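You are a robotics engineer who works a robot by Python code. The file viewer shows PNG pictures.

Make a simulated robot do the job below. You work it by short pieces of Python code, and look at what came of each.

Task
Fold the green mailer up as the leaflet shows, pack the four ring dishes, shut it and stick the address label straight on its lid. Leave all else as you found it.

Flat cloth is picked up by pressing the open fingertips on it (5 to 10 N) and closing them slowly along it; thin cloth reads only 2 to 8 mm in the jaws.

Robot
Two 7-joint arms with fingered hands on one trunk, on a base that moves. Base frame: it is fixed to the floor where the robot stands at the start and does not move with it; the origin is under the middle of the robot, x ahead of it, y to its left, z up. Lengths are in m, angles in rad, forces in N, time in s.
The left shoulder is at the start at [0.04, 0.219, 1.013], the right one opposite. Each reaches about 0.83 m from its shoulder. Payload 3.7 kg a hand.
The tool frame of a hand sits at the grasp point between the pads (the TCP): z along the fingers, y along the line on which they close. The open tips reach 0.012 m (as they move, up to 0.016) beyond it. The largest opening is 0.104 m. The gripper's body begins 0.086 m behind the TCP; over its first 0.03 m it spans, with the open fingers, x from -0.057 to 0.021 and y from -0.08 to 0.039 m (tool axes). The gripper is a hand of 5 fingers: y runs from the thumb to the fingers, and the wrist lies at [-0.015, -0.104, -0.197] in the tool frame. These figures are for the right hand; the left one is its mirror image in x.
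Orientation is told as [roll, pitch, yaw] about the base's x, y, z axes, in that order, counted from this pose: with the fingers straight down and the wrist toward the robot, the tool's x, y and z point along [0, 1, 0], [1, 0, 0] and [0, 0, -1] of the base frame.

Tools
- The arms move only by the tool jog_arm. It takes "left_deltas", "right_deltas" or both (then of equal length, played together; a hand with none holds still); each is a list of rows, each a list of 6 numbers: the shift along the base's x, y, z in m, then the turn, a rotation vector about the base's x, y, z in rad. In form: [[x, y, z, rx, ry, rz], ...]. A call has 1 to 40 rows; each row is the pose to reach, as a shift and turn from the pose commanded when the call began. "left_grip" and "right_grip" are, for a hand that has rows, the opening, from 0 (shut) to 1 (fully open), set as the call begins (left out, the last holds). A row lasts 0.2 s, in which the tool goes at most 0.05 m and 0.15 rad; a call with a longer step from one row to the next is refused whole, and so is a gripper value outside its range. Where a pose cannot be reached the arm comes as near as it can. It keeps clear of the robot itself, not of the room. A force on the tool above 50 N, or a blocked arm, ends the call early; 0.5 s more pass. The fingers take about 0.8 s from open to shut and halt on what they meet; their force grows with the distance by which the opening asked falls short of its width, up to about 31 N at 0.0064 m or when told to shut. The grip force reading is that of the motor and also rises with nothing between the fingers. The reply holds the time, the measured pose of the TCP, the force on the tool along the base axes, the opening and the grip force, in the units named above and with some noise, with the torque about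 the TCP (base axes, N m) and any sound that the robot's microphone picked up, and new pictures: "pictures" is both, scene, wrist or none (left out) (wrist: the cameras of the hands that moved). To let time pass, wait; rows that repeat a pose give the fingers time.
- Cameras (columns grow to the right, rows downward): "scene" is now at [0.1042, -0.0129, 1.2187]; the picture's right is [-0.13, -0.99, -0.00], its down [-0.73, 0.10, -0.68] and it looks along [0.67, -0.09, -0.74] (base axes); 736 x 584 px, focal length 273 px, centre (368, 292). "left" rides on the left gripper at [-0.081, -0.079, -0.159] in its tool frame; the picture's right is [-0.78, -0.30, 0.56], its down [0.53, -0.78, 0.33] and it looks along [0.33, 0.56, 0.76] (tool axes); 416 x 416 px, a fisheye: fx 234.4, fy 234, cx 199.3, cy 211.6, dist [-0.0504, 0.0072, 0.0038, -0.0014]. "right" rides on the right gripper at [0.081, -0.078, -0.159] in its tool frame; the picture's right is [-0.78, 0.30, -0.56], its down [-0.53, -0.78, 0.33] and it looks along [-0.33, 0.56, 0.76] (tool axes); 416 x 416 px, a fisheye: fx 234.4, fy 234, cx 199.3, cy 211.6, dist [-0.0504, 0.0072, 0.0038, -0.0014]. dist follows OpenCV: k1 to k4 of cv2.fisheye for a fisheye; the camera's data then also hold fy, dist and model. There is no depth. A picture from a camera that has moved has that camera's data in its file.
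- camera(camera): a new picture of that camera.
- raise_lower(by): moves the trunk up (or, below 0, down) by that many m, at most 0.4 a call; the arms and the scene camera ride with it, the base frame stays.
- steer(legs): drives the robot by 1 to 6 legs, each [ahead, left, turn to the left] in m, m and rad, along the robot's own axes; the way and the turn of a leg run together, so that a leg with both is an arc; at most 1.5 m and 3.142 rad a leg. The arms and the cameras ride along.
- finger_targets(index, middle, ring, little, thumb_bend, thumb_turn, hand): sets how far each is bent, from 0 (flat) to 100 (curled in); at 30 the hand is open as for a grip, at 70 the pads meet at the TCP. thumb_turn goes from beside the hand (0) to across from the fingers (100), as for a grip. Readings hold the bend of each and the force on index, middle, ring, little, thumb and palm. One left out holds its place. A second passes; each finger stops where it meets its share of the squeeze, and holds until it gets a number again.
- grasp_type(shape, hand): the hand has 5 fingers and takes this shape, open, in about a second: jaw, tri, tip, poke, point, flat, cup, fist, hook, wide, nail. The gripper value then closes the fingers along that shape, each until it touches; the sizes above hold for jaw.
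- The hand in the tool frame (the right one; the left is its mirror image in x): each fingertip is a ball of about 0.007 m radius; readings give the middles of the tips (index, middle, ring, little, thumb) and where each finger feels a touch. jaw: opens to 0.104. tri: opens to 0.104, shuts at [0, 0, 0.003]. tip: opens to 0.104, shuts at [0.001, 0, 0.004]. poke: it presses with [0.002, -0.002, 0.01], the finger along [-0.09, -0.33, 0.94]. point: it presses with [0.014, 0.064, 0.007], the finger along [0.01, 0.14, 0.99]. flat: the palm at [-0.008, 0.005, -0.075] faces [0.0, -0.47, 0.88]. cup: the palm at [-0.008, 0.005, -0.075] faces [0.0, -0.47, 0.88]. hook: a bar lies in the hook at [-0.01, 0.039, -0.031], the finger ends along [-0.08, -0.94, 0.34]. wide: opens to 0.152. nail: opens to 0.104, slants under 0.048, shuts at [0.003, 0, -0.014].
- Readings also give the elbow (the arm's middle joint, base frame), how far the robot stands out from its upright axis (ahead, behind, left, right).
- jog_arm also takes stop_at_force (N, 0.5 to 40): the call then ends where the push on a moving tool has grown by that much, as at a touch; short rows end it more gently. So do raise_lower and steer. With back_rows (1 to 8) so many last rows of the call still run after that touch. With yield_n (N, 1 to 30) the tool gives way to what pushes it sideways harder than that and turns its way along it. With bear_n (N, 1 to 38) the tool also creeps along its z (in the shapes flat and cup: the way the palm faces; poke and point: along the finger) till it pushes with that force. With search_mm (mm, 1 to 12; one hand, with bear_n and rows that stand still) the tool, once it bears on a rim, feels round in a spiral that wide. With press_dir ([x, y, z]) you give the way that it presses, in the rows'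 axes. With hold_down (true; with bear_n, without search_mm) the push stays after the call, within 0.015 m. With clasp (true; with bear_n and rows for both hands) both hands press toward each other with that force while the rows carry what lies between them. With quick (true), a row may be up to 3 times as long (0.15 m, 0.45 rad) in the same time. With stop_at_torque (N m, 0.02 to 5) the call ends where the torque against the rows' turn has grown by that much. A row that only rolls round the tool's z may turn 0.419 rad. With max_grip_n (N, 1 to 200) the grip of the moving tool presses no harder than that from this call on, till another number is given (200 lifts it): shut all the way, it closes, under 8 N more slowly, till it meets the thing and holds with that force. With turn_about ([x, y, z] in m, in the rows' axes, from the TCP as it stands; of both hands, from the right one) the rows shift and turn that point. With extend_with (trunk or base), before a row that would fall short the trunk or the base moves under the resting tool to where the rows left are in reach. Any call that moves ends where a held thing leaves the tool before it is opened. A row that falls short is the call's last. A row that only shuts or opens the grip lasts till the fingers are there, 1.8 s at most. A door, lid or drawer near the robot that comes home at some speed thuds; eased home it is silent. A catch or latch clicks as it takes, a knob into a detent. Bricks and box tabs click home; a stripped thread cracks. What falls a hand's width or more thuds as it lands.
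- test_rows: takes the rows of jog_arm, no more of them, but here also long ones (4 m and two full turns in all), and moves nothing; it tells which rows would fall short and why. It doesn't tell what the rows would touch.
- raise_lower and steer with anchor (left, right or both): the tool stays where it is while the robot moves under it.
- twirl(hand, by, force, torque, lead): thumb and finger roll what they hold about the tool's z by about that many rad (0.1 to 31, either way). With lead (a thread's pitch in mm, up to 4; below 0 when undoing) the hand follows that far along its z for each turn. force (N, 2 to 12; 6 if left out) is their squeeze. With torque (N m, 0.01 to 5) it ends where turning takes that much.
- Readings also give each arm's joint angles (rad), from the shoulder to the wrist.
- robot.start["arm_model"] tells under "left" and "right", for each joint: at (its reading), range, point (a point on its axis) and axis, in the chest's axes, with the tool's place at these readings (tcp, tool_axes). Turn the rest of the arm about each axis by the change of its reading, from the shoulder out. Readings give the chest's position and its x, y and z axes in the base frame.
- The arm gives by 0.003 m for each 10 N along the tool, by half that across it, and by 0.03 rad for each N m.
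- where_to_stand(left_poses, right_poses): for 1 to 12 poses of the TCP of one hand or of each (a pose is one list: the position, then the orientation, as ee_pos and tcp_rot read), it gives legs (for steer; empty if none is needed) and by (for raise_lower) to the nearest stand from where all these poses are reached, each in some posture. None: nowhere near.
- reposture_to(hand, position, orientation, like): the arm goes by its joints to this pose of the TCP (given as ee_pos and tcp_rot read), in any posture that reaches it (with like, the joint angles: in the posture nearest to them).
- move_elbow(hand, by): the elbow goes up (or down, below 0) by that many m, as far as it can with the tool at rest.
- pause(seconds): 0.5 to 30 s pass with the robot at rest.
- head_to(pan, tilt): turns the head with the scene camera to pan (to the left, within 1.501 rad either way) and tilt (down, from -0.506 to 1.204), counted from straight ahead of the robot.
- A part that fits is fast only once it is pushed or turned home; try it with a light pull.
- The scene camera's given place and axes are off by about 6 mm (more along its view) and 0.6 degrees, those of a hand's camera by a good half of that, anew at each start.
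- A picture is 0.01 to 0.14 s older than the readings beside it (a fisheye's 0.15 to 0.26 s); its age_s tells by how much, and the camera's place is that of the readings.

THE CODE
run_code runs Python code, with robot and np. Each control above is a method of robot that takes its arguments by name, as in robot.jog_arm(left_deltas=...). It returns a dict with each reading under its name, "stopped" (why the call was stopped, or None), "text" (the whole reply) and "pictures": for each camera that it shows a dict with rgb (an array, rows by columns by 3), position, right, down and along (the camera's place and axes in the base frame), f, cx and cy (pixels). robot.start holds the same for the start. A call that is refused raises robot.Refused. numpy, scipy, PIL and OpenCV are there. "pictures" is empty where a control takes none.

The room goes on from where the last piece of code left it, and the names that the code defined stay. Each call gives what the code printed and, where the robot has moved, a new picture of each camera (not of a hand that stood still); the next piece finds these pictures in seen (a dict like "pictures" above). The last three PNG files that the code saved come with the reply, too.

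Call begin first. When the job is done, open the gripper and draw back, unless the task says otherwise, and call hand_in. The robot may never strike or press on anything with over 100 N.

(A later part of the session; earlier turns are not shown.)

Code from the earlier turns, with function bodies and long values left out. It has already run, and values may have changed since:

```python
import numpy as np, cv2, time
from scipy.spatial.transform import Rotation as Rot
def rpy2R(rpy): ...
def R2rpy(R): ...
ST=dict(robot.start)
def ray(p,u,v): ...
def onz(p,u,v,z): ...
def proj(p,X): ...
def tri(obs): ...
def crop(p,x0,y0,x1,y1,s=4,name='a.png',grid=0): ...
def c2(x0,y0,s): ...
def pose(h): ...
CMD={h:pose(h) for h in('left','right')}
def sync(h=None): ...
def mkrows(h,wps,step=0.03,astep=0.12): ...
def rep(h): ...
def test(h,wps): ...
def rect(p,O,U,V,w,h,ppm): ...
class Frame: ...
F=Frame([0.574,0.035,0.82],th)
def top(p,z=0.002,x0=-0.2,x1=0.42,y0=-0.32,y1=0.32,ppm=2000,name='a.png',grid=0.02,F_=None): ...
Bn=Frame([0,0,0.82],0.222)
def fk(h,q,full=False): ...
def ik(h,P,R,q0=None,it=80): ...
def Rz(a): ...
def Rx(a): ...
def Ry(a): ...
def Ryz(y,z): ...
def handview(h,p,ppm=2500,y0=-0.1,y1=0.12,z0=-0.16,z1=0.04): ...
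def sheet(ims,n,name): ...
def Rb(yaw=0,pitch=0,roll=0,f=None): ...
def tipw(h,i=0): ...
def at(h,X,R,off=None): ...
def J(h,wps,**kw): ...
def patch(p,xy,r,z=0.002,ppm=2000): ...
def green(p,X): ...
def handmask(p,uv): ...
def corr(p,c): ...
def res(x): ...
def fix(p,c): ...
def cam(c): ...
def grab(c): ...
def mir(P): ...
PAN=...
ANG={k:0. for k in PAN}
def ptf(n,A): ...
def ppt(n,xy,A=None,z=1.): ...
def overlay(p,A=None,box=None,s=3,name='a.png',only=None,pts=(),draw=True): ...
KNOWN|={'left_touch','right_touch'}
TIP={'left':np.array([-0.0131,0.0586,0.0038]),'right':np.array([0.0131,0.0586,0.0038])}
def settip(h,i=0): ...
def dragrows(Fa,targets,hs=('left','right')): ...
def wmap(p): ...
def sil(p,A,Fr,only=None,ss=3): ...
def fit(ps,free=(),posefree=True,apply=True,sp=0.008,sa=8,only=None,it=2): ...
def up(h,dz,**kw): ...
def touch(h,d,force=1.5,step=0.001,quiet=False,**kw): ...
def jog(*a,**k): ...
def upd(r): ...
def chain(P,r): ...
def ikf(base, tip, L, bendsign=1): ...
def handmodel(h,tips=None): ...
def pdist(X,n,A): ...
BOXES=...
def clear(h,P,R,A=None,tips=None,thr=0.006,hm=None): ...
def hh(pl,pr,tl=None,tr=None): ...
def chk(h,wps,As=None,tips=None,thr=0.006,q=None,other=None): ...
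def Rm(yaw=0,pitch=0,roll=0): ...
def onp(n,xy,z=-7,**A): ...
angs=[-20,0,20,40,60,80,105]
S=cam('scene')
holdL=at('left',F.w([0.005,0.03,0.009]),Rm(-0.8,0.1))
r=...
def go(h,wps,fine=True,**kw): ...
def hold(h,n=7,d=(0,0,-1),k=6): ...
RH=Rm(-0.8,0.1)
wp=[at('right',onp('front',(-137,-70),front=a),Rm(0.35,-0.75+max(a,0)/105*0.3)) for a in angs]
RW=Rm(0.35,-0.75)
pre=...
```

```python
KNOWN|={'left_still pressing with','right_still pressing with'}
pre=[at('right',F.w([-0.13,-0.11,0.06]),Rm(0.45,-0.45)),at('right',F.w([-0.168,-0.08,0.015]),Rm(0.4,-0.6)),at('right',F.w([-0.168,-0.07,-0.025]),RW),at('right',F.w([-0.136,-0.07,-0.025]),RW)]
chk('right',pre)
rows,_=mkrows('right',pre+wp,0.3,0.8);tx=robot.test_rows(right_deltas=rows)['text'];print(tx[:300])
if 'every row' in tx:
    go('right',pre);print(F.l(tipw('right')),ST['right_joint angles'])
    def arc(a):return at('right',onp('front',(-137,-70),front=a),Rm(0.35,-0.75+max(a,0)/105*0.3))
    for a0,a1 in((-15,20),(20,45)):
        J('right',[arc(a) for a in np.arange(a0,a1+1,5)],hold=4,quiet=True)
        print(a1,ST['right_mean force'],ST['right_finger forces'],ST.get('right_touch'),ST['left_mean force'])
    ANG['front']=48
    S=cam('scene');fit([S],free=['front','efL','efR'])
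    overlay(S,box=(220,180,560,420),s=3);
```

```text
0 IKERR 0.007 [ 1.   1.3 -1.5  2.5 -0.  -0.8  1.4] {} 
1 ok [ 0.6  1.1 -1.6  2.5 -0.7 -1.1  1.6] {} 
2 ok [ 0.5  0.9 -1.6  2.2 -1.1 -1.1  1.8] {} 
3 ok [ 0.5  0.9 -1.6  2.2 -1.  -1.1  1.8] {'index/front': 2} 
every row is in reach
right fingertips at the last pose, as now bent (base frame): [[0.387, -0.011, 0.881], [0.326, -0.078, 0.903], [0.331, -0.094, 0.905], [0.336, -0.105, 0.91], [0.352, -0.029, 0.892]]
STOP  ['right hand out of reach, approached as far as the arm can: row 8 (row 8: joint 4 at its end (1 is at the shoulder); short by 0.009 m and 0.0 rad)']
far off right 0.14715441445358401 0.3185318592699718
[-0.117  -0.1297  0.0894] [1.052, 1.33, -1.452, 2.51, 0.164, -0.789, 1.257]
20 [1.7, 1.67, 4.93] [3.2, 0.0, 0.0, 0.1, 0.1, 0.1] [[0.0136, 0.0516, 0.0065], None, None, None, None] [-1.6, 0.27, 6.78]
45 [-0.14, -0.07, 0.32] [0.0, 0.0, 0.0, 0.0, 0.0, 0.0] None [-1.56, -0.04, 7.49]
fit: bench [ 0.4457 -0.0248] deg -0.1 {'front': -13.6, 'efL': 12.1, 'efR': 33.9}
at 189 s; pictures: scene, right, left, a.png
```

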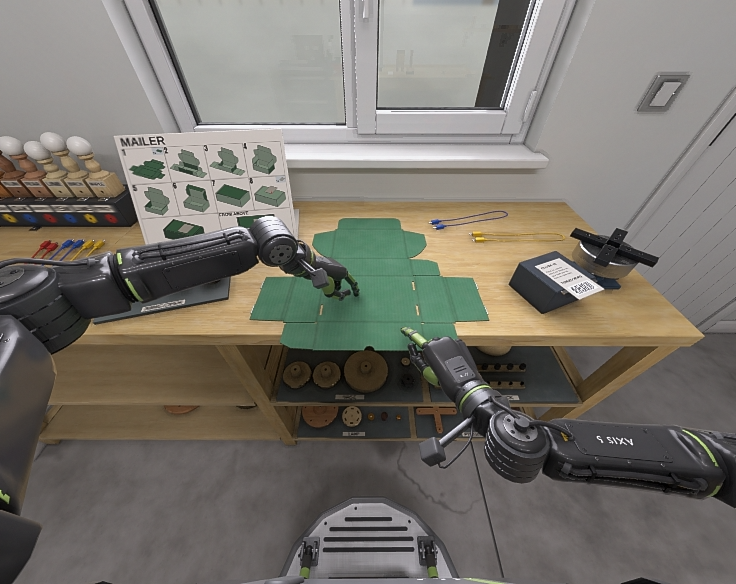

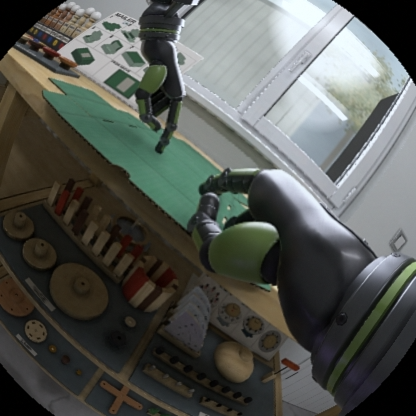

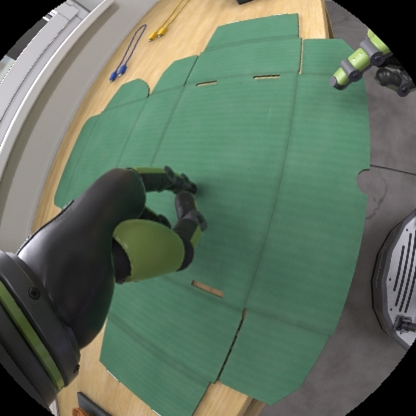

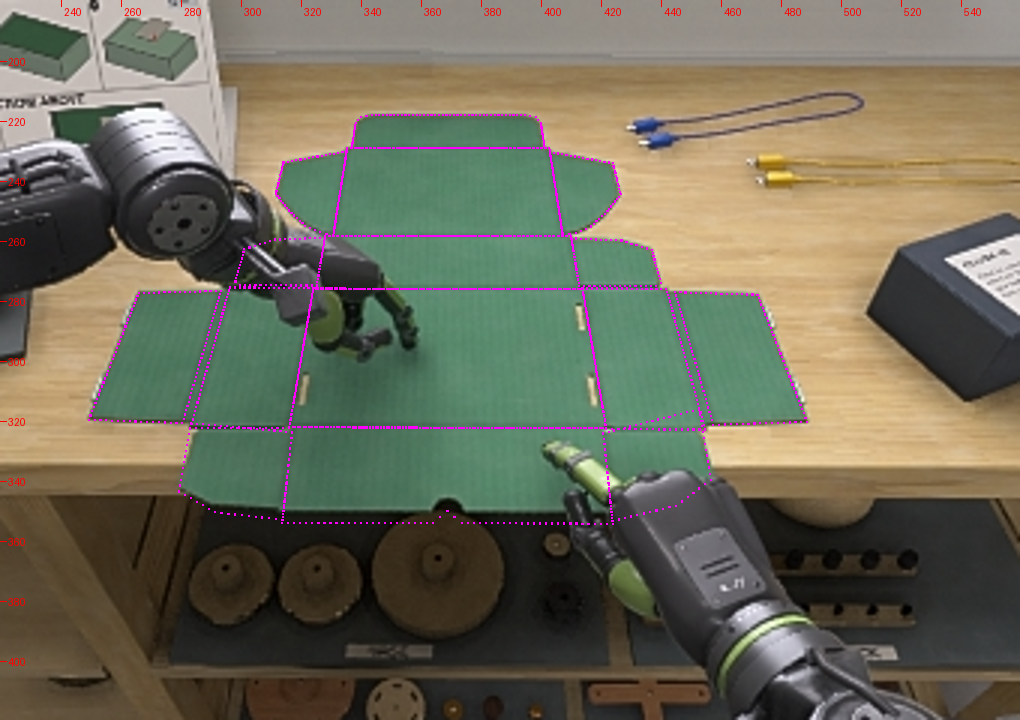

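```python
ANG.update(front=0,efL=0,efR=0)
class Halt(Exception):pass
_jog2=jog
def jog(*a,ok=False,**k):
    r=_jog2(*a,**k)
    short=('out of reach' in r['text'])
    if short or (r['stopped'] and not ok): raise Halt(r['stopped'] or 'short')
    return r
def touch(h,d,force=1.5,step=0.001,quiet=False,**kw):
    r=J(h,[(CMD[h][0]+np.asarray(d,float),None)],step=step,stop_at_force=force,quiet=True,ok=True,**kw)
    if not quiet: print(h,'tip',np.round(F.l(tipw(h))*1000,1),ST.get(h+'_touch'),ST[h+'_finger forces'],ST[h+'_contact_force'])
    return r
def state(h):
    print(h,'tip',np.round(F.l(tipw(h))*1000,1),'F',np.round(np.array(ST.get(h+'_mean force',ST[h+'_contact_force']))@F.R,2),ST[h+'_finger forces'],[t for t in (ST.get(h+'_touch') or []) if t])
settip('right');print(TIP)
go('right',[at('right',F.w([-0.165,-0.075,0.014]),Rm(0.4,-0.6)),at('right',F.w([-0.168,-0.07,-0.025]),RW),at('right',F.w([-0.136,-0.07,-0.025]),RW)],step=0.015)
state('right')
for a0,a1 in((-15,20),(20,45)):
    J('right',[arc(a) for a in np.arange(a0,a1+1,5)],hold=4,quiet=True,stop_at_force=8)
    state('right');state('left')
ANG['front']=48
S=cam('scene');Lc=cam('left');fit([S,Lc],free=['front'])
overlay(S,box=(220,180,560,420),s=3);
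```

```text
{'left': array([-0.0143,  0.0623, -0.0003]), 'right': array([0.0145, 0.0632, 0.    ])}
right tip [-135.   -68.7  -24.1] F [-0.11  0.43  0.1 ] [0.1, 0.0, 0.0, 0.0, 0.0, 0.1] []
right tip [-134.5  -68.1   12.5] F [-2.17 -1.38 -3.13] [3.6, 0.0, 0.0, 0.0, 0.0, 0.0] [[0.013, 0.0687, -0.0201]]
left tip [ 8.4 29.7 12.9] F [0.66 0.66 8.39] [7.7, 0.0, 0.0, 0.0, 0.1, 0.0] [[-0.0177, 0.068, 0.0052]]
right tip [-124.7  -68.5   39.9] F [-3.44 -1.56 -2.87] [3.8, 0.0, 0.0, 0.1, 0.0, 0.0] [[0.0127, 0.0675, -0.0208]]
left tip [ 8.4 31.5 17.6] F [ 3.11 -0.47  8.55] [8.0, 0.0, 0.0, 0.0, 0.0, 0.1] [[-0.0169, 0.0669, 0.0053]]
fit: bench [ 0.4476 -0.02  ] deg 0.1 {'front': 35.7}
at 199 s; pictures: scene, right, left, a.png
```

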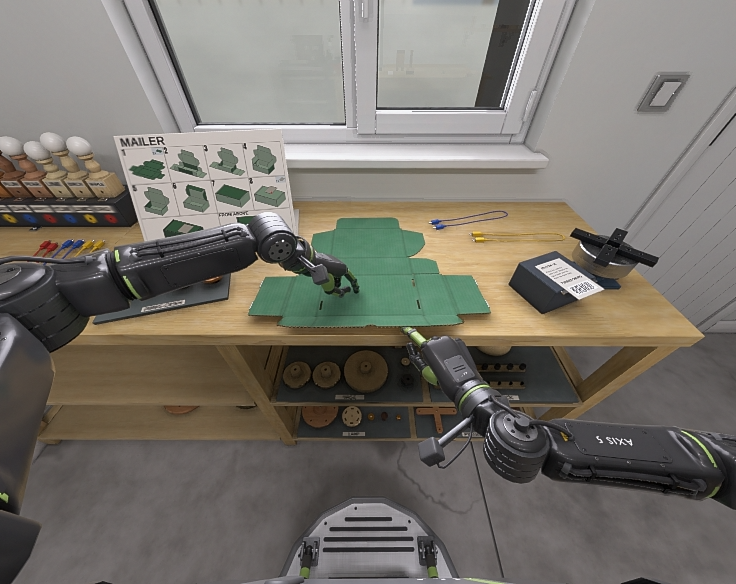

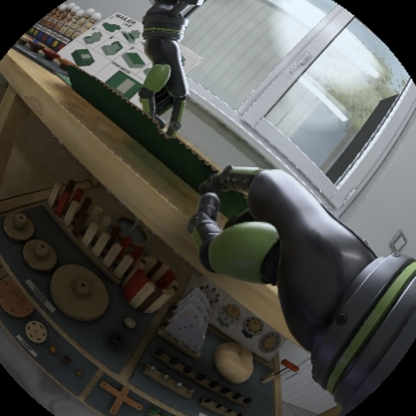

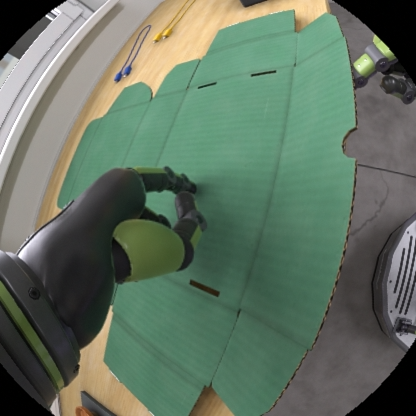

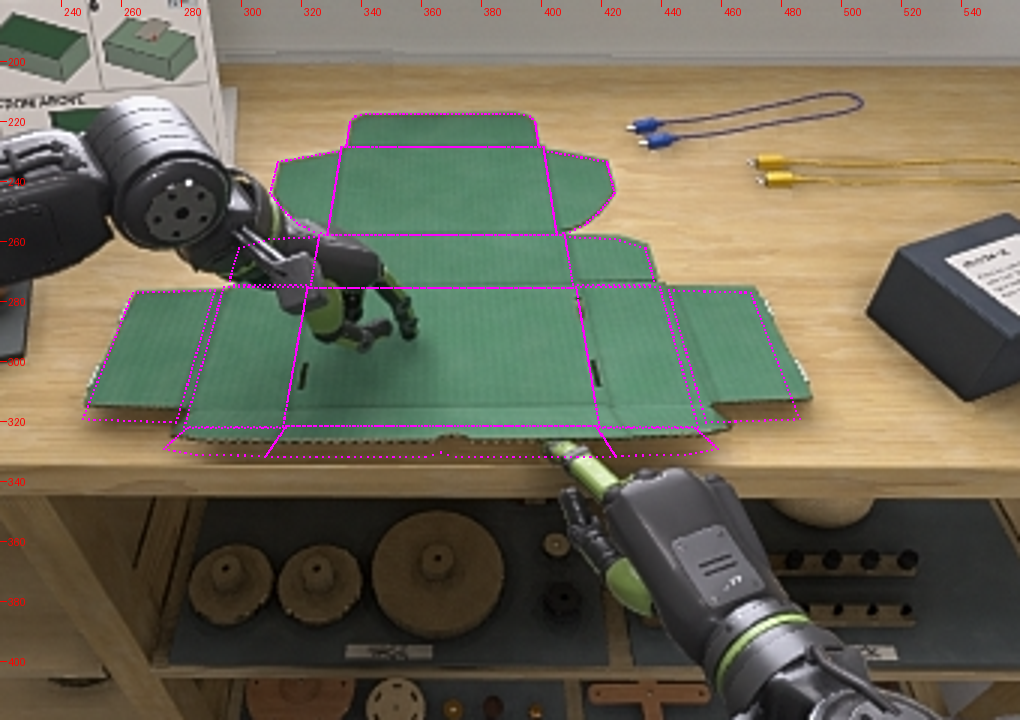

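```python
F.set(Bn.w([0.4457,-0.0248,0]),Bn.th)
sync('left');hold('left',14,k=8)
state('right');state('left')
for a0,a1 in((45,70),(70,95)):
    J('right',[arc(a) for a in np.arange(a0,a1+1,2.5)],hold=4,quiet=True,stop_at_force=8)
    state('right');state('left')
ANG['front']=95
S=cam('scene');Lc=cam('left');fit([S,Lc],free=['front'])
overlay(S,box=(220,180,560,420),s=3);overlay(Lc,s=2.5,name='b.png');
```

```text
left hold [ 7.6 30.3 10.8] [2.0, 0.2, 10.2] [10.4, 0.0, 0.1, 0.1, 0.0, 0.1]
right tip [-125.2  -67.2   37.8] F [-1.94 -0.48 -3.81] [4.1, 0.0, 0.1, 0.0, 0.0, 0.0] [[0.0105, 0.0689, -0.0052]]
left tip [ 7.6 30.3 10.8] F [ 2.51 -0.09 10.63] [10.4, 0.0, 0.1, 0.1, 0.0, 0.1] [[-0.0163, 0.0687, 0.005]]
right tip [-106.3  -68.6   55.7] F [-2.79 -1.01 -3.38] [3.5, 0.1, 0.1, 0.0, 0.0, 0.0] [[0.0108, 0.0699, -0.0027]]
left tip [ 8.1 30.4  8.3] F [ 2.59 -0.14 13.36] [13.7, 0.0, 0.0, 0.0, 0.0, 0.1] [[-0.0154, 0.0679, 0.0051]]
right tip [-81.2 -67.8  63.5] F [-3.5  -0.57 -1.03] [3.3, 0.1, 0.0, 0.0, 0.0, 0.0] [[0.0105, 0.0696, 0.0054]]
left tip [ 8.4 30.3  8.4] F [ 3.35  0.02 13.55] [13.8, 0.0, 0.0, 0.0, 0.1, 0.1] [[-0.0146, 0.0664, 0.0056]]
fit: bench [ 0.4485 -0.0266] deg 1.5 {'front': 88.6}
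at 208 s; pictures: scene, right, left, a.png, b.png
```

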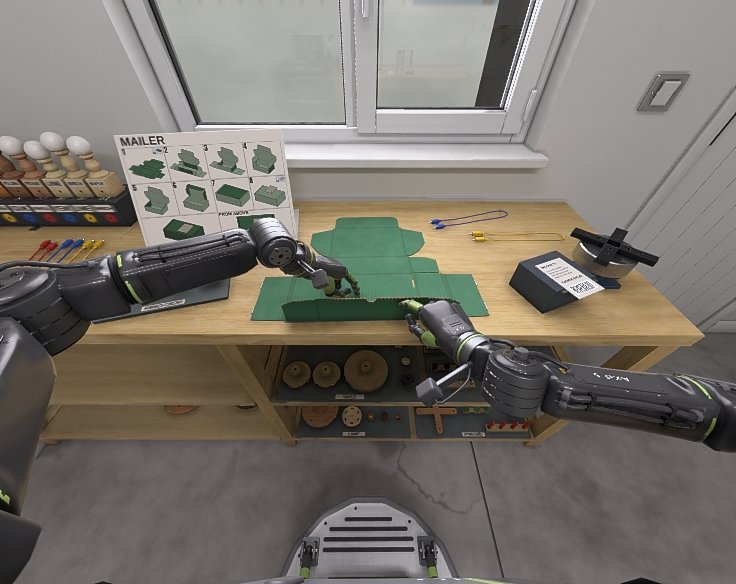

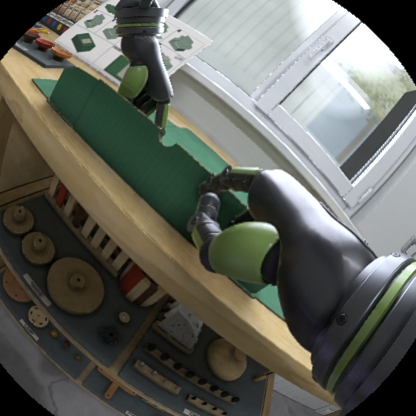

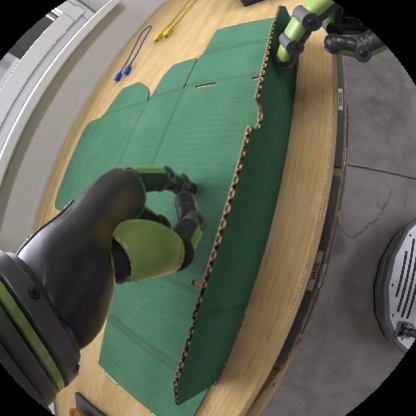

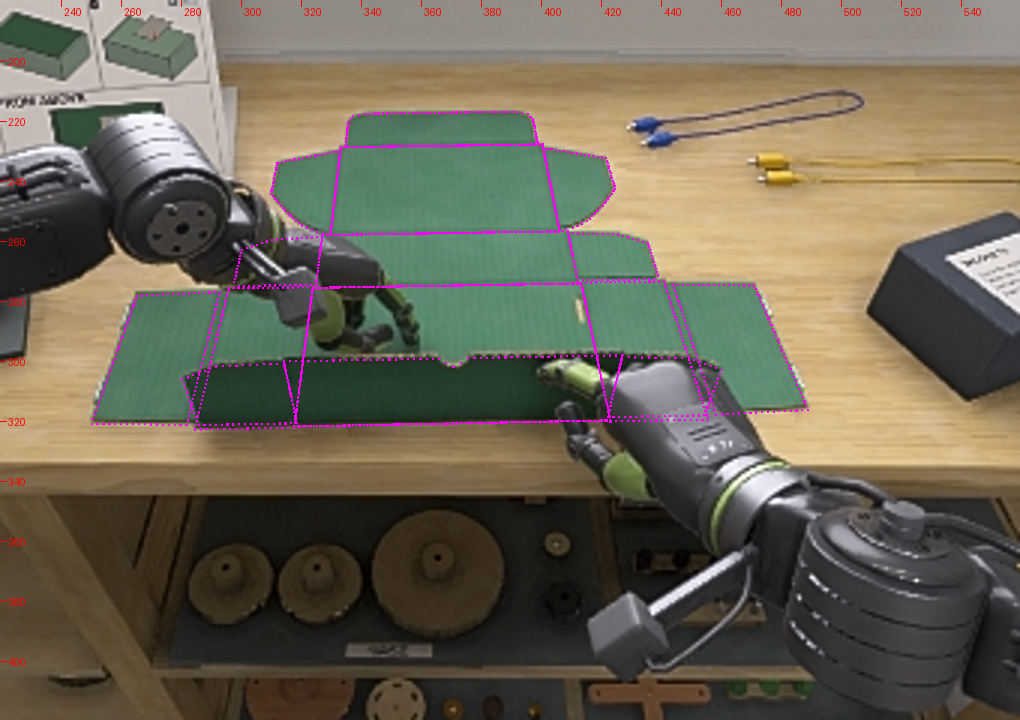

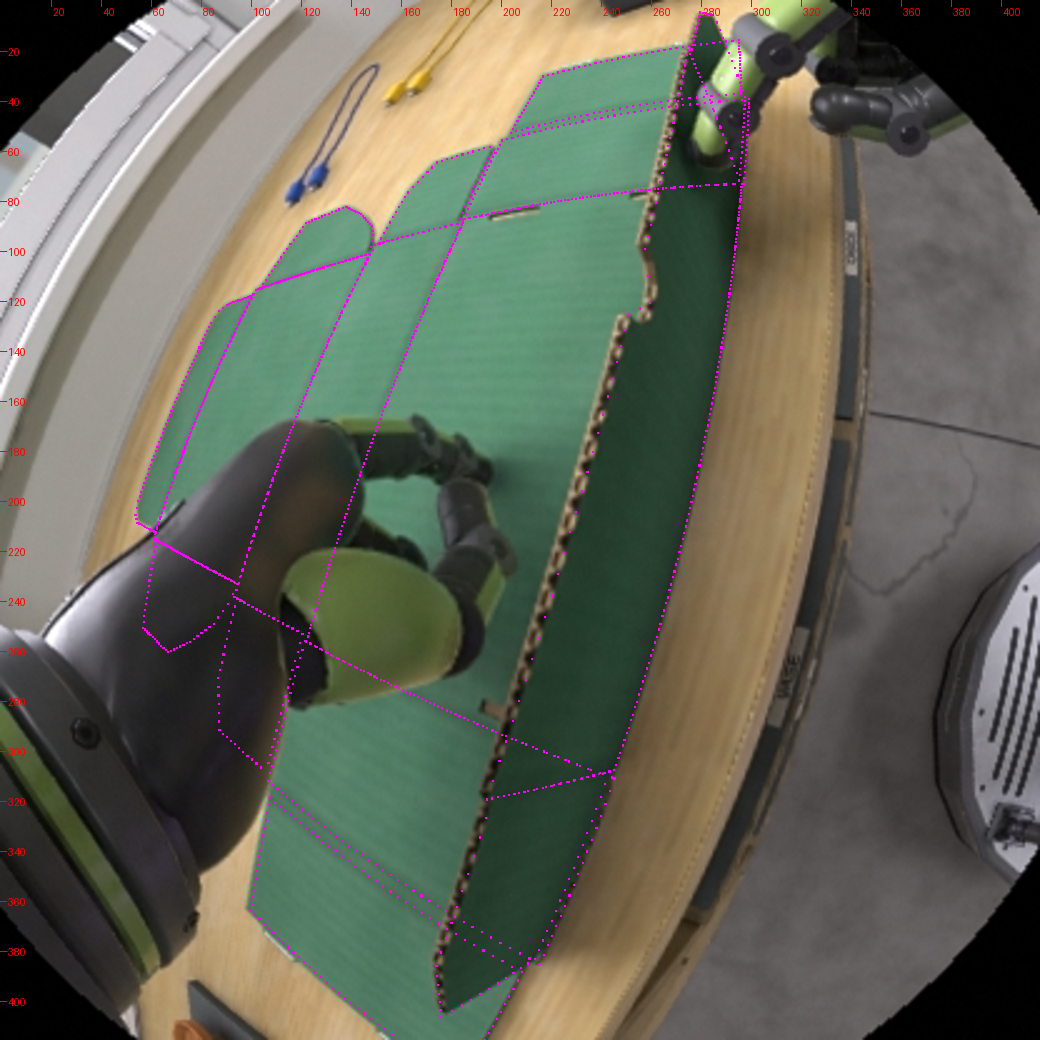

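```python
for a in (85,75,65,55,45):
    J('right',[arc(a+5),arc(a)],hold=4,quiet=True);print(a,end=' ');state('right')
    if ST['right_finger forces'][0]<0.2: break
J('right',[(CMD['right'][0]+F.R@[-0.012,0,-0.004],None)],quiet=True)
ANG['front']=65
S=cam('scene');Lc=cam('left');fit([S,Lc],free=['front'])
upd(robot.pause(seconds=10))
S=cam('scene');Lc=cam('left');fit([S,Lc],free=['front'])
overlay(Lc,s=2,name='b.png');
```

```text
85 right tip [-92.6 -67.5  62.2] F [-2.48  0.6   0.29] [2.2, 0.1, 0.1, 0.1, 0.0, 0.0] [[0.009, 0.0702, 0.005]]
75 right tip [-101.7  -72.1   56.6] F [-1.16 -0.29 -0.43] [1.8, 0.0, 0.0, 0.0, 0.0, 0.1] [[0.0102, 0.0676, 0.005]]
65 right tip [-107.6  -68.8   53.3] F [-0.44 -0.02 -0.2 ] [0.3, 0.0, 0.1, 0.1, 0.0, 0.1] []
55 right tip [-118.2  -69.1   45.8] F [-0.07 -0.06 -0.27] [0.0, 0.1, 0.1, 0.0, 0.0, 0.0] []
fit: bench [ 0.4497 -0.025 ] deg 1.6 {'front': 60.6}
fit: bench [ 0.45   -0.0261] deg 1.6 {'front': 60.3}
at 225 s; pictures: scene, right, left, b.png
```

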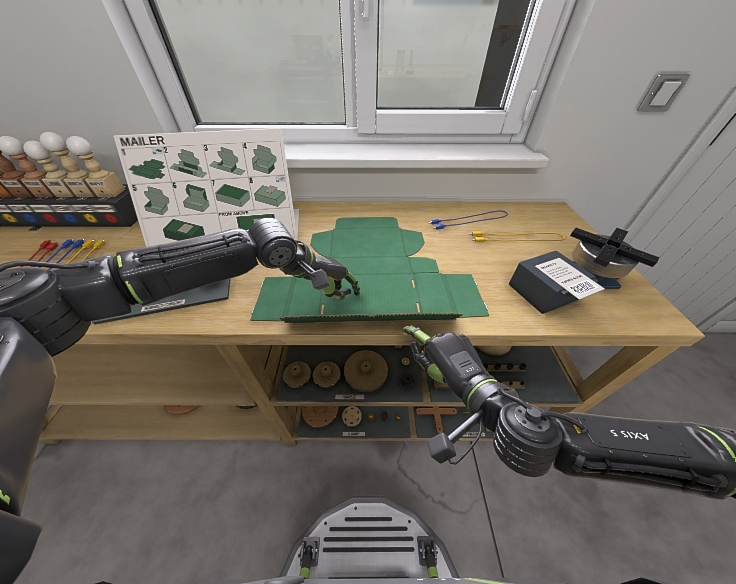

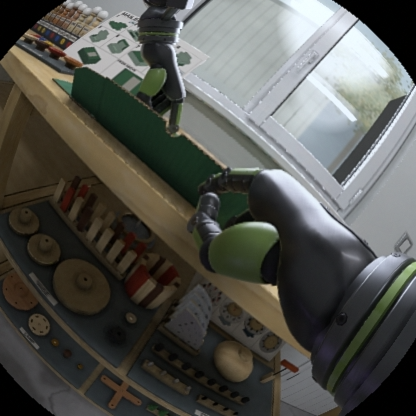

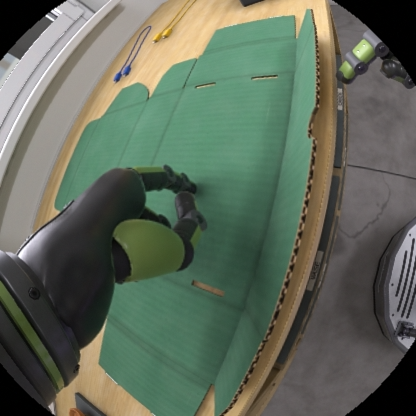

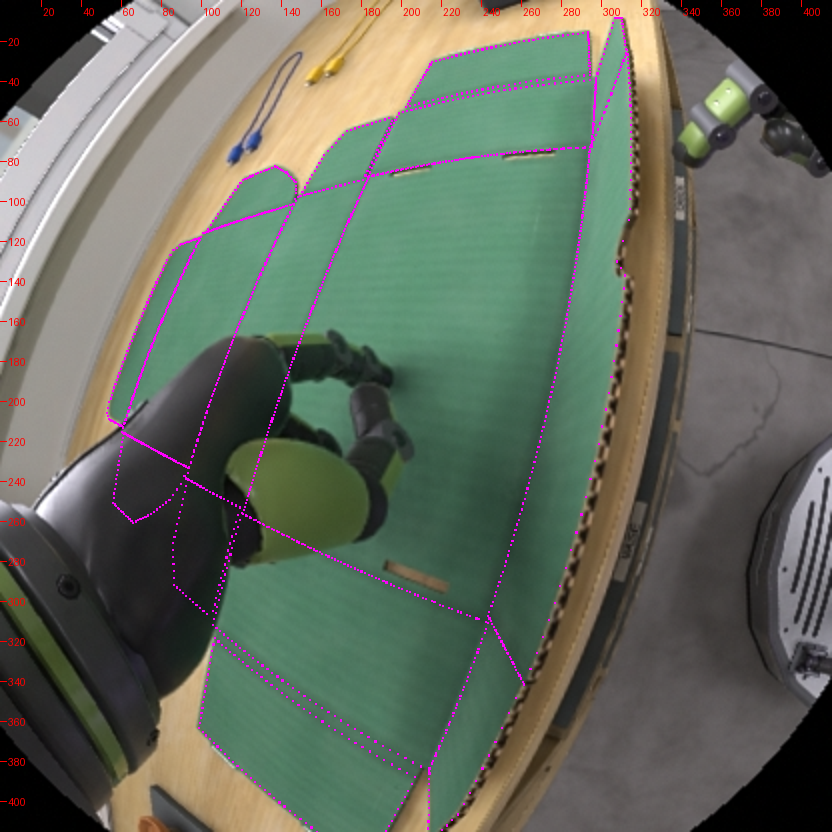

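```python
def ptf(n,A):
    par,hp,ax,_=PAN[n]
    if par is None:
        b=A.get('tilt',0);h=np.array([0.077,0,0.001]);Ri=Ry(np.radians(b));return Ri,h-Ri@h
    R,t=ptf(par,A);h=np.array([*hp,1.])/1000;Ri=Rot.from_rotvec(np.array(ax,float)*np.radians(A.get(n,0))).as_matrix()
    return R@Ri,R@(h-Ri@h)+t
ANG['tilt']=0.
sync('left');up('left',0.03);settip('left');settip('right')
RH=Rm(-1.35,0.1)
holdL=at('left',F.w([0.112,0.055,0.009]),RH)
St=[dict(tilt=b,back=b,front=60+12*min(1,b/29)) for b in (0,10,20,30,40,48)]
chk('left',[holdL]*2,St[-2:],thr=0.015)
RW=Rm(0.45,-0.6)
wp=[at('right',onp('front',(-132,50),**a),RW) for a in St]
chk('right',wp,St,other=holdL);
print(F.l(wp[-1][0]+RW@TIP['right']))
```

```text
0 IKERR 0.023 [ 1.5  0.1 -1.4  0.3  1.9 -1.3 -1.2] {'index/back': 0, 'index/bench': 2} 
1 IKERR 0.023 [ 1.5  0.1 -1.4  0.3  1.9 -1.2 -1.2] {'index/back': 0, 'index/bench': 2, 'cam/efL': -11} 
0 ok [ 0.8  0.6 -1.5  2.3 -0.3 -1.2  1.3] {'index/front': 0} (0.186, 'cam', 'index')
1 ok [ 0.9  0.6 -1.4  2.3 -0.2 -1.2  1.3] {'index/front': 0} (0.159, 'cam', 'index')
2 ok [ 1.   0.6 -1.4  2.3 -0.  -1.2  1.2] {'index/front': 0} (0.131, 'cam', 'index')
3 ok [ 1.1  0.6 -1.3  2.2  0.1 -1.2  1.2] {'index/front': 0} (0.107, 'cam', 'index')
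4 ok [ 1.1  0.6 -1.3  2.2  0.2 -1.1  1.2] {'index/front': 0} (0.089, 'cam', 'index')
5 ok [ 1.2  0.6 -1.3  2.1  0.2 -1.1  1.1] {'index/front': 0} (0.079, 'cam', 'index')
[-0.0055  0.05    0.1671]
at 225 s; pictures: scene, left
```

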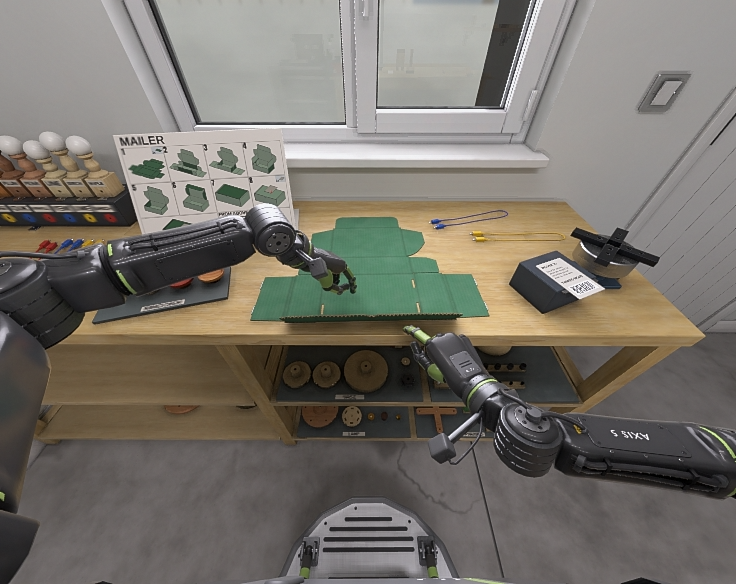

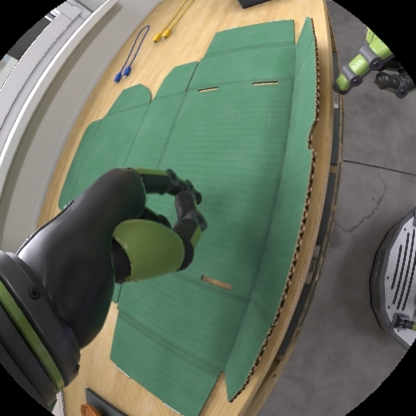

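```python
go('right',[at('right',onp('front',(-132,50),z=-20),RW)],fine=False)
r=upd(robot.steer(legs=[[0.07,0,0]],anchor='both'));sync();print(r['stopped'],r['robot x, y, heading'])
S=cam('scene');Lc=cam('left');fit([S,Lc],free=['front'])
RH=Rm(-1.25,0.1,-0.25)
holdL=at('left',F.w([0.112,0.055,0.009]),RH)
chk('left',[holdL]*2,St[-2:],thr=0.015)
wp=[at('right',onp('front',(-132,50),**a),RW) for a in St]
chk('right',wp,St,other=holdL);
```

```text
None [-0.0402, -0.0349, 0.228]
fit: bench [ 0.4501 -0.0249] deg 1.5 {'front': 59.4}
0 ok [ 1.4  0.2 -1.4  0.5  2.  -1.4 -0.9] {'index/back': 1, 'index/bench': 3, 'wrist/leaflet': -10} 
1 ok [ 1.4  0.2 -1.4  0.5  2.  -1.4 -0.9] {'index/back': 1, 'index/bench': 3, 'wrist/leaflet': -10} 
0 ok [ 0.7  0.6 -1.6  2.4 -0.5 -1.3  1.3] {'index/front': 0} (0.207, 'thumb', 'index')
1 ok [ 0.8  0.6 -1.5  2.5 -0.3 -1.4  1.3] {'index/front': 0} (0.186, 'cam', 'index')
2 ok [ 0.9  0.6 -1.4  2.5 -0.2 -1.4  1.2] {'index/front': 0} (0.158, 'cam', 'index')
3 ok [ 0.9  0.6 -1.4  2.4 -0.1 -1.4  1.2] {'index/front': 0} (0.131, 'cam', 'index')
4 ok [ 1.   0.6 -1.3  2.4  0.1 -1.4  1.2] {'index/front': 0} (0.109, 'cam', 'index')
5 ok [ 1.1  0.6 -1.3  2.3  0.1 -1.3  1.2] {'index/front': 0} (0.094, 'cam', 'index')
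at 229 s; pictures: scene, right, left
```

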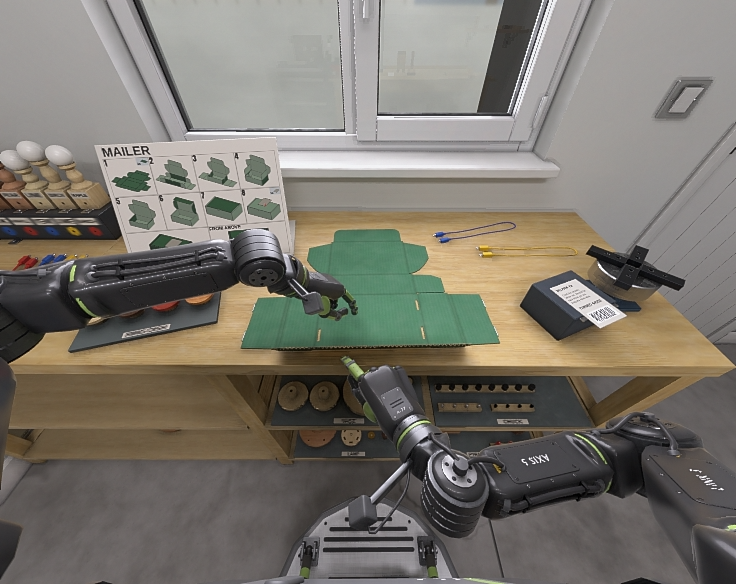

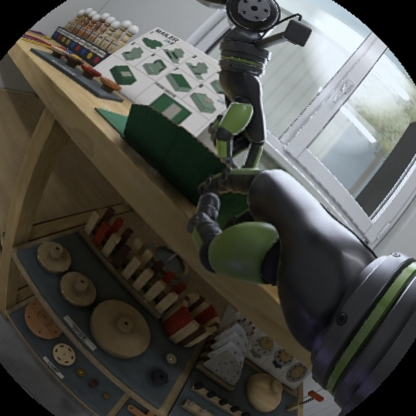

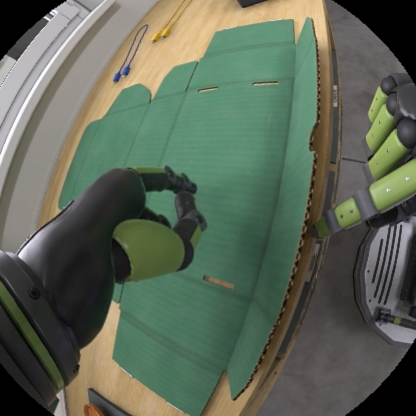

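```python
BOXES['leaflet']=([0.63,0.18,0],[0.88,0.65,0.08]);BOXES['leaflet2']=([0.675,0.18,0.08],[0.88,0.65,0.17]);BOXES['leaflet3']=([0.715,0.18,0.17],[0.88,0.65,0.28])
RH=Rm(-1.2,0.1,-0.2)
go('left',[at('left',F.w([0.112,0.055,0.04]),RH),at('left',F.w([0.112,0.055,0.016]),RH)])
touch('left',[0,0,-0.012]);hold('left',14,k=12)
def Sb(b):return dict(tilt=b,back=b,front=60+12*min(1,b/29))
for b0,b1 in((0,24),(24,48)):
    J('right',[at('right',onp('front',(-132,50),**Sb(b)),RW) for b in np.arange(b0,b1+1,2)],hold=3,quiet=True,stop_at_force=8)
    state('right');state('left')
ANG.update(Sb(48))
S=cam('scene');Lc=cam('left');
overlay(S,box=(200,180,540,420),s=3);
```

```text
STOP stopped in row 10 (left hand): the force on the tool changed by as much as was asked 
left tip [112.9  48.9   9.7] [[-0.0108, 0.0667, 0.0042], None, None, None, None] [0.9, 0.0, 0.0, 0.0, 0.1, 0.0] [0.5, -0.8, 1.8]
left hold [112.7  50.1   9.2] [-3.3, 2.8, 13.5] [13.5, 0.0, 0.0, 0.1, 0.0, 0.0]
right tip [-67.6  49.5 119.1] F [-1.7  -0.23 -0.87] [1.9, 0.1, 0.0, 0.1, 0.0, 0.0] [[0.0105, 0.069, 0.0051]]
left tip [114.3  49.    9.9] F [-2.38  3.09 14.14] [14.1, 0.0, 0.0, 0.0, 0.0, 0.1] [[-0.0112, 0.0693, 0.0051]]
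right tip [ -3.8  52.4 168.8] F [0.18 0.1  0.12] [0.0, 0.1, 0.1, 0.1, 0.0, 0.0] []
left tip [114.3  48.7   9.6] F [-3.28  2.95 14.  ] [14.0, 0.0, 0.1, 0.0, 0.0, 0.0] [[-0.0109, 0.0692, 0.0048]]
at 247 s; pictures: scene, right, left, a.png
```

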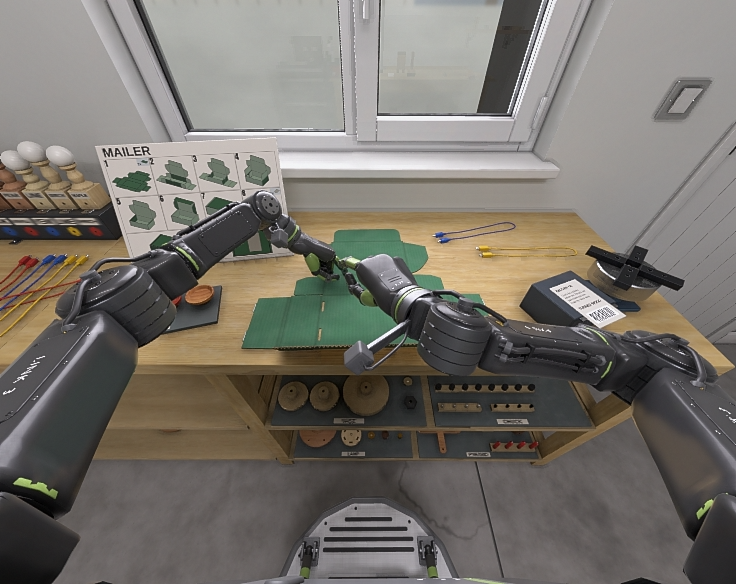

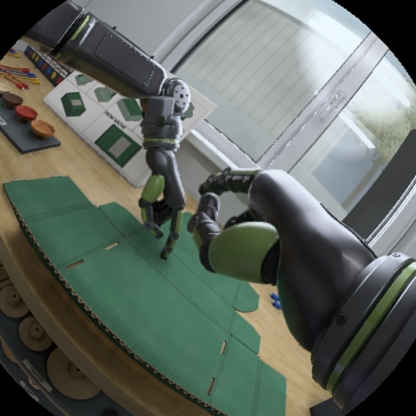

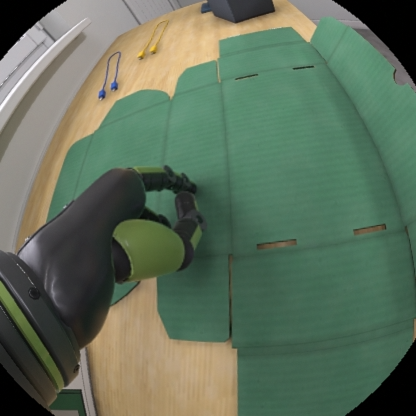

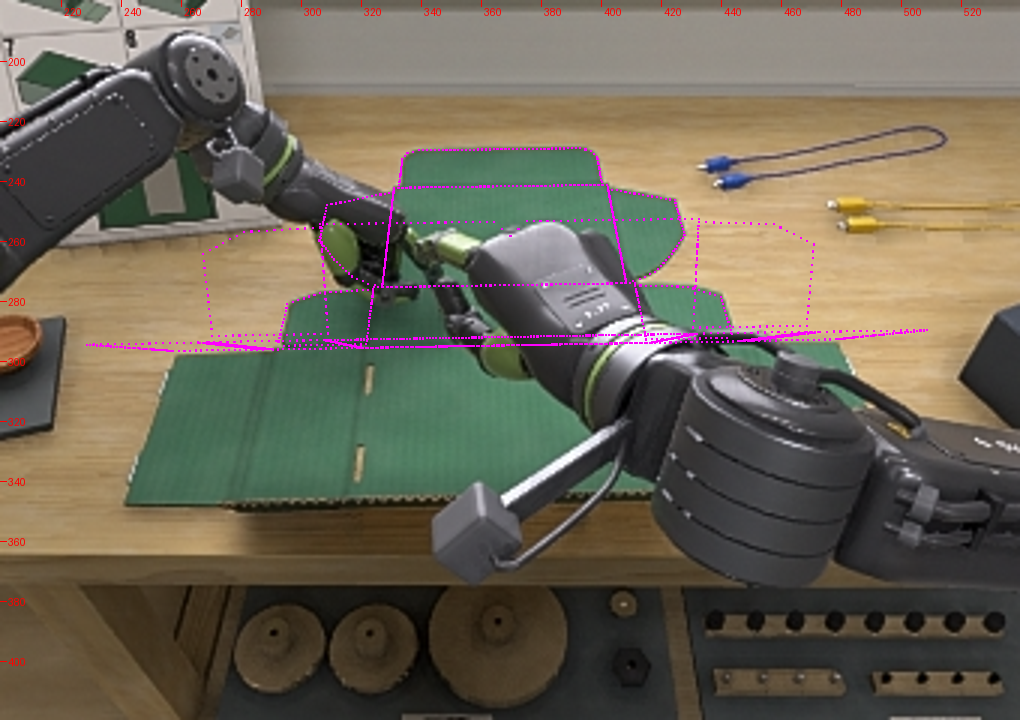

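```python
ANG.update(tilt=0,back=0,front=60)
S=cam('scene');Rc=cam('right');fit([S,Lc,Rc],free=['front'])
def Sb(b):return dict(tilt=b,back=b,front=ANG['front']+6*min(1,b/29))
RW=Rm(0.45,-0.55)
St=[Sb(b) for b in (0,10,20,30,40,50)]
wp=[at('right',onp('front',(-100,50),**a),RW) for a in St]
chk('right',wp,St,other=CMD['left']);
pre=[at('right',F.w([-0.11,0.05,0.12]),Rm(0.55,-0.45)),at('right',F.w([-0.135,0.05,0.07]),Rm(0.55,-0.5)),at('right',F.w([-0.13,0.05,0.035]),RW),at('right',F.w([-0.11,0.05,0.016]),RW)]
chk('right',pre);
```

```text
fit: bench [ 0.4498 -0.0273] deg 1.7 {'front': 62.3}
0 ok [ 0.7  0.6 -1.5  2.3 -0.4 -1.3  1.3] {'index/front': -1} (0.187, 'thumb', 'index')
1 ok [ 0.7  0.6 -1.5  2.4 -0.3 -1.3  1.2] {'index/front': -1} (0.18, 'thumb', 'index')
2 ok [ 0.8  0.6 -1.4  2.4 -0.2 -1.4  1.2] {'index/front': -1} (0.161, 'cam', 'index')
3 ok [ 0.9  0.6 -1.4  2.4 -0.1 -1.4  1.2] {'index/front': -1} (0.138, 'cam', 'index')
4 ok [ 0.9  0.6 -1.3  2.4  0.  -1.4  1.2] {'index/front': 0} (0.117, 'cam', 'index')
5 ok [ 1.   0.6 -1.3  2.3  0.1 -1.3  1.1] {'index/front': 0} (0.1, 'cam', 'index')
0 IKERR 0.028 [ 1.   0.6 -1.3  2.5  0.2 -1.4  1.1] {} 
1 IKERR 0.025 [ 0.7  0.6 -1.5  2.5 -0.2 -1.3  1.2] {} 
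2 ok [ 0.6  0.6 -1.5  2.5 -0.5 -1.4  1.2] {} 
3 ok [ 0.6  0.6 -1.5  2.4 -0.5 -1.3  1.3] {}
at 247 s; pictures: none, as the robot has not moved
```

```python
pre=[at('right',F.w([-0.06,0.09,0.16]),Rm(0.4,-0.55)),at('right',F.w([-0.115,0.11,0.10]),Rm(0.35,-0.5)),at('right',F.w([-0.135,0.11,0.065]),Rm(0.35,-0.5)),at('right',F.w([-0.13,0.09,0.035]),RW),at('right',F.w([-0.112,0.05,0.016]),RW)]
chk('right',pre,other=CMD['left']);
go('right',pre,step=0.02)
for b0,b1 in((0,18),(18,34),(34,50)):
    J('right',[at('right',onp('front',(-100,50),z=-5.5,**Sb(b)),RW) for b in np.arange(b0,b1+1,2)],hold=3,quiet=True,stop_at_force=8)
    state('right')
    if ST['right_finger forces'][0]<0.5:break
ANG.update(Sb(b1))
S=cam('scene');
overlay(S,box=(200,180,540,420),s=3);
```

```text
0 ok [ 1.   0.3 -1.3  2.4  0.1 -1.7  1.2] {} (0.091, 'cam', 'index')
1 ok [ 0.9  0.2 -1.6  2.4 -0.2 -1.8  1.3] {} (0.149, 'cam', 'index')
2 ok [ 0.9  0.2 -1.7  2.4 -0.3 -1.8  1.3] {} (0.183, 'cam', 'index')
3 ok [ 0.9  0.4 -1.8  2.4 -0.4 -1.6  1.4] {} (0.202, 'cam', 'index')
4 ok [ 0.9  0.6 -1.8  2.4 -0.5 -1.4  1.5] {} (0.204, 'thumb', 'index')
right tip [-79.7  50.6  72.2] F [-2.   -0.53 -1.  ] [2.5, 0.1, 0.0, 0.1, 0.1, 0.0] [[0.0099, 0.0689, 0.005]]
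right tip [-51.9  49.5 114.2] F [-3.18  0.75 -0.21] [2.7, 0.0, 0.0, 0.1, 0.0, 0.0] [[0.0101, 0.0695, 0.005]]
right tip [-16.4  50.3 145.3] F [-2.43 -0.19  0.46] [2.3, 0.0, 0.0, 0.0, 0.0, 0.0] [[0.0094, 0.0698, 0.004]]
at 262 s; pictures: scene, right, a.png
```

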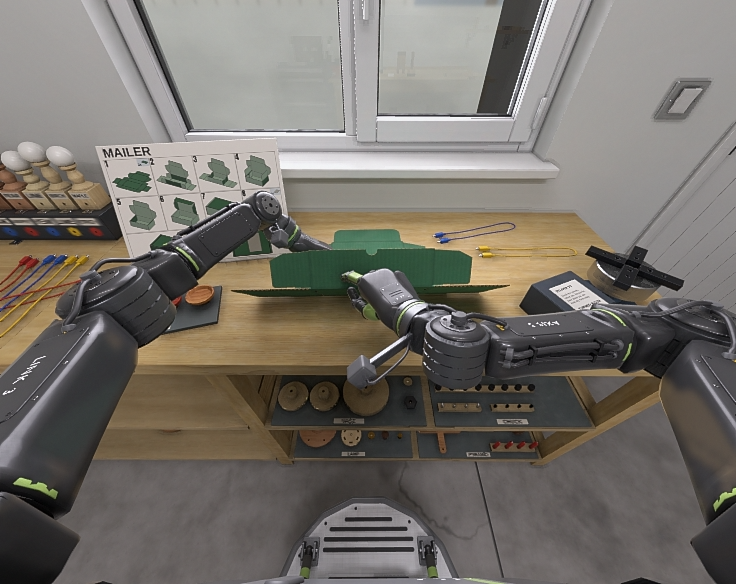

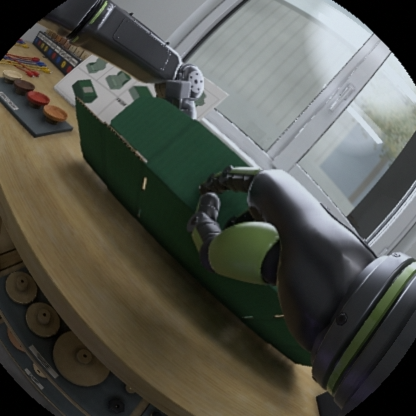

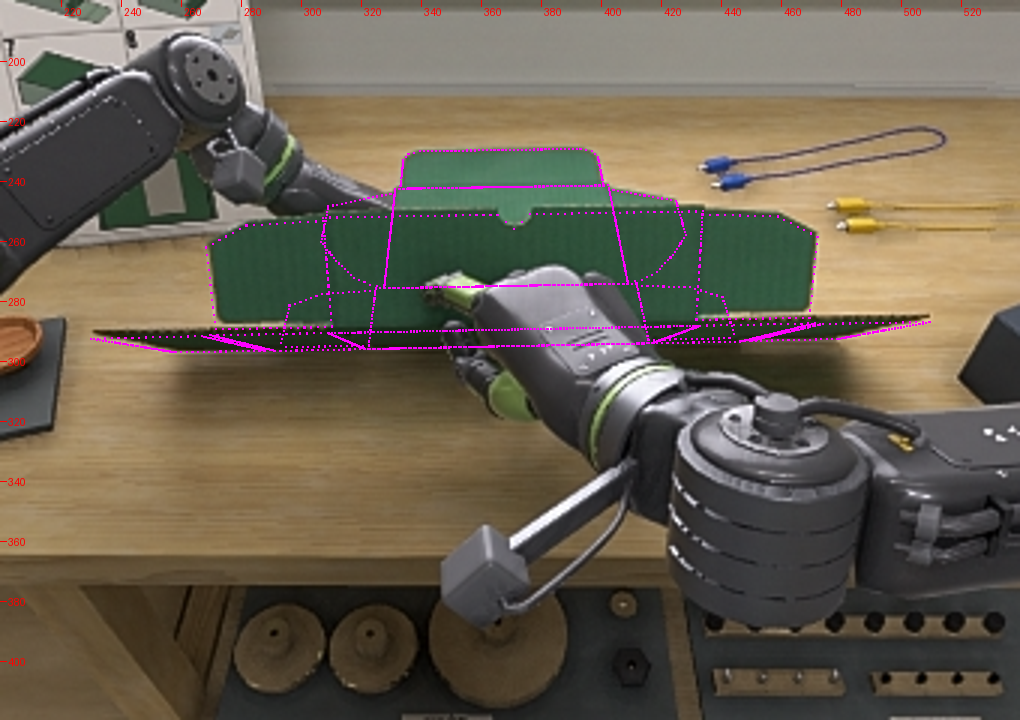

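```python
for b in (50,55,60,65,70):
    print(b,clear('left',*pose('left'),dict(ANG,**Sb(b+1)),thr=0.03))
St=[Sb(b) for b in (55,60,65)]
chk('right',[at('right',onp('front',(-100,50),z=-5.5,**a),RW) for a in St],St,other=CMD['left']);
crop(cam('left'),0,0,416,416,2)
```

```text
50 {'index/back': 1, 'index/lid': 29, 'index/bench': 3, 'thumb/back': 30, 'cam/front': 23, 'cam/efL': -6}
55 {'index/back': 1, 'index/lid': 29, 'index/bench': 3, 'thumb/back': 30, 'cam/front': 20, 'cam/efL': -19}
60 {'index/back': 1, 'index/lid': 29, 'index/bench': 3, 'thumb/back': 30, 'cam/front': 22, 'cam/efL': -13}
65 {'index/back': 1, 'index/lid': 29, 'index/bench': 3, 'thumb/base': 30, 'thumb/back': 30, 'cam/front': 25, 'cam/efL': -4, 'cam/sideL': 25}
70 {'index/back': 1, 'index/lid': 29, 'index/bench': 3, 'thumb/base': 28, 'thumb/back': 30, 'thumb/sideL': 29, 'wrist/efL': 19, 'cam/front': 28, 'cam/efL': 3, 'cam/sideL': 16, 'cam/stripL': 29}
0 ok [ 1.3  0.6 -1.5  2.3  0.2 -1.2  1.4] {'index/front': -2} (0.092, 'cam', 'index')
1 ok [ 1.3  0.6 -1.5  2.3  0.2 -1.2  1.3] {'index/front': -2} (0.087, 'cam', 'index')
2 ok [ 1.3  0.6 -1.5  2.2  0.3 -1.2  1.3] {'index/front': -2} (0.084, 'cam', 'index')
at 262 s; pictures: a.png
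```

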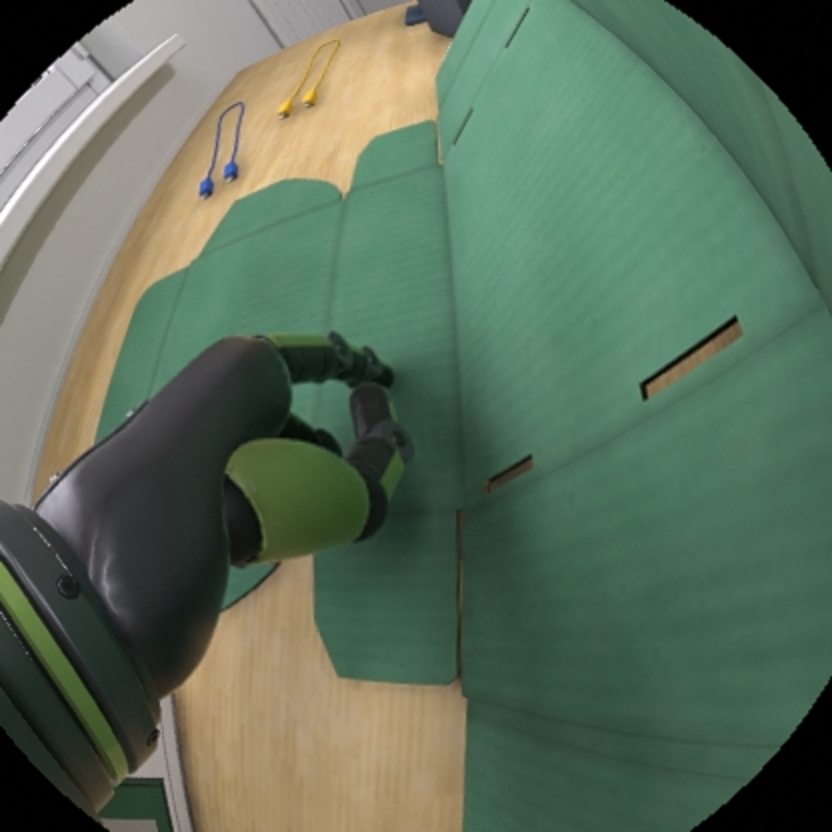

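```python
tp=tipw('left');hm=handmodel('left');out=[]
for yaw in(-1.0,-1.2,-1.4):
  for pit in(0.1,-0.15,-0.35):
    for rol in(-0.2,-0.4,-0.6):
        P,R=at('left',tp,Rm(yaw,pit,rol));q,e=ik('left',P,R)
        c=[min([v for k,v in clear('left',P,R,dict(ANG,**Sb(b)),thr=0.1,hm=hm).items() if not k.startswith('index/b')]) for b in(55,62,70,78)]
        if e<0.003 and min(c[:2])>0:print(yaw,pit,rol,np.round(q,1),c)
```

```text
-1.0 -0.15 -0.6 [ 1.2  0.3 -1.2  0.4  2.2 -1.4 -0.9] [4, 2, -6, -8]
at 262 s; pictures: none, as the robot has not moved
```

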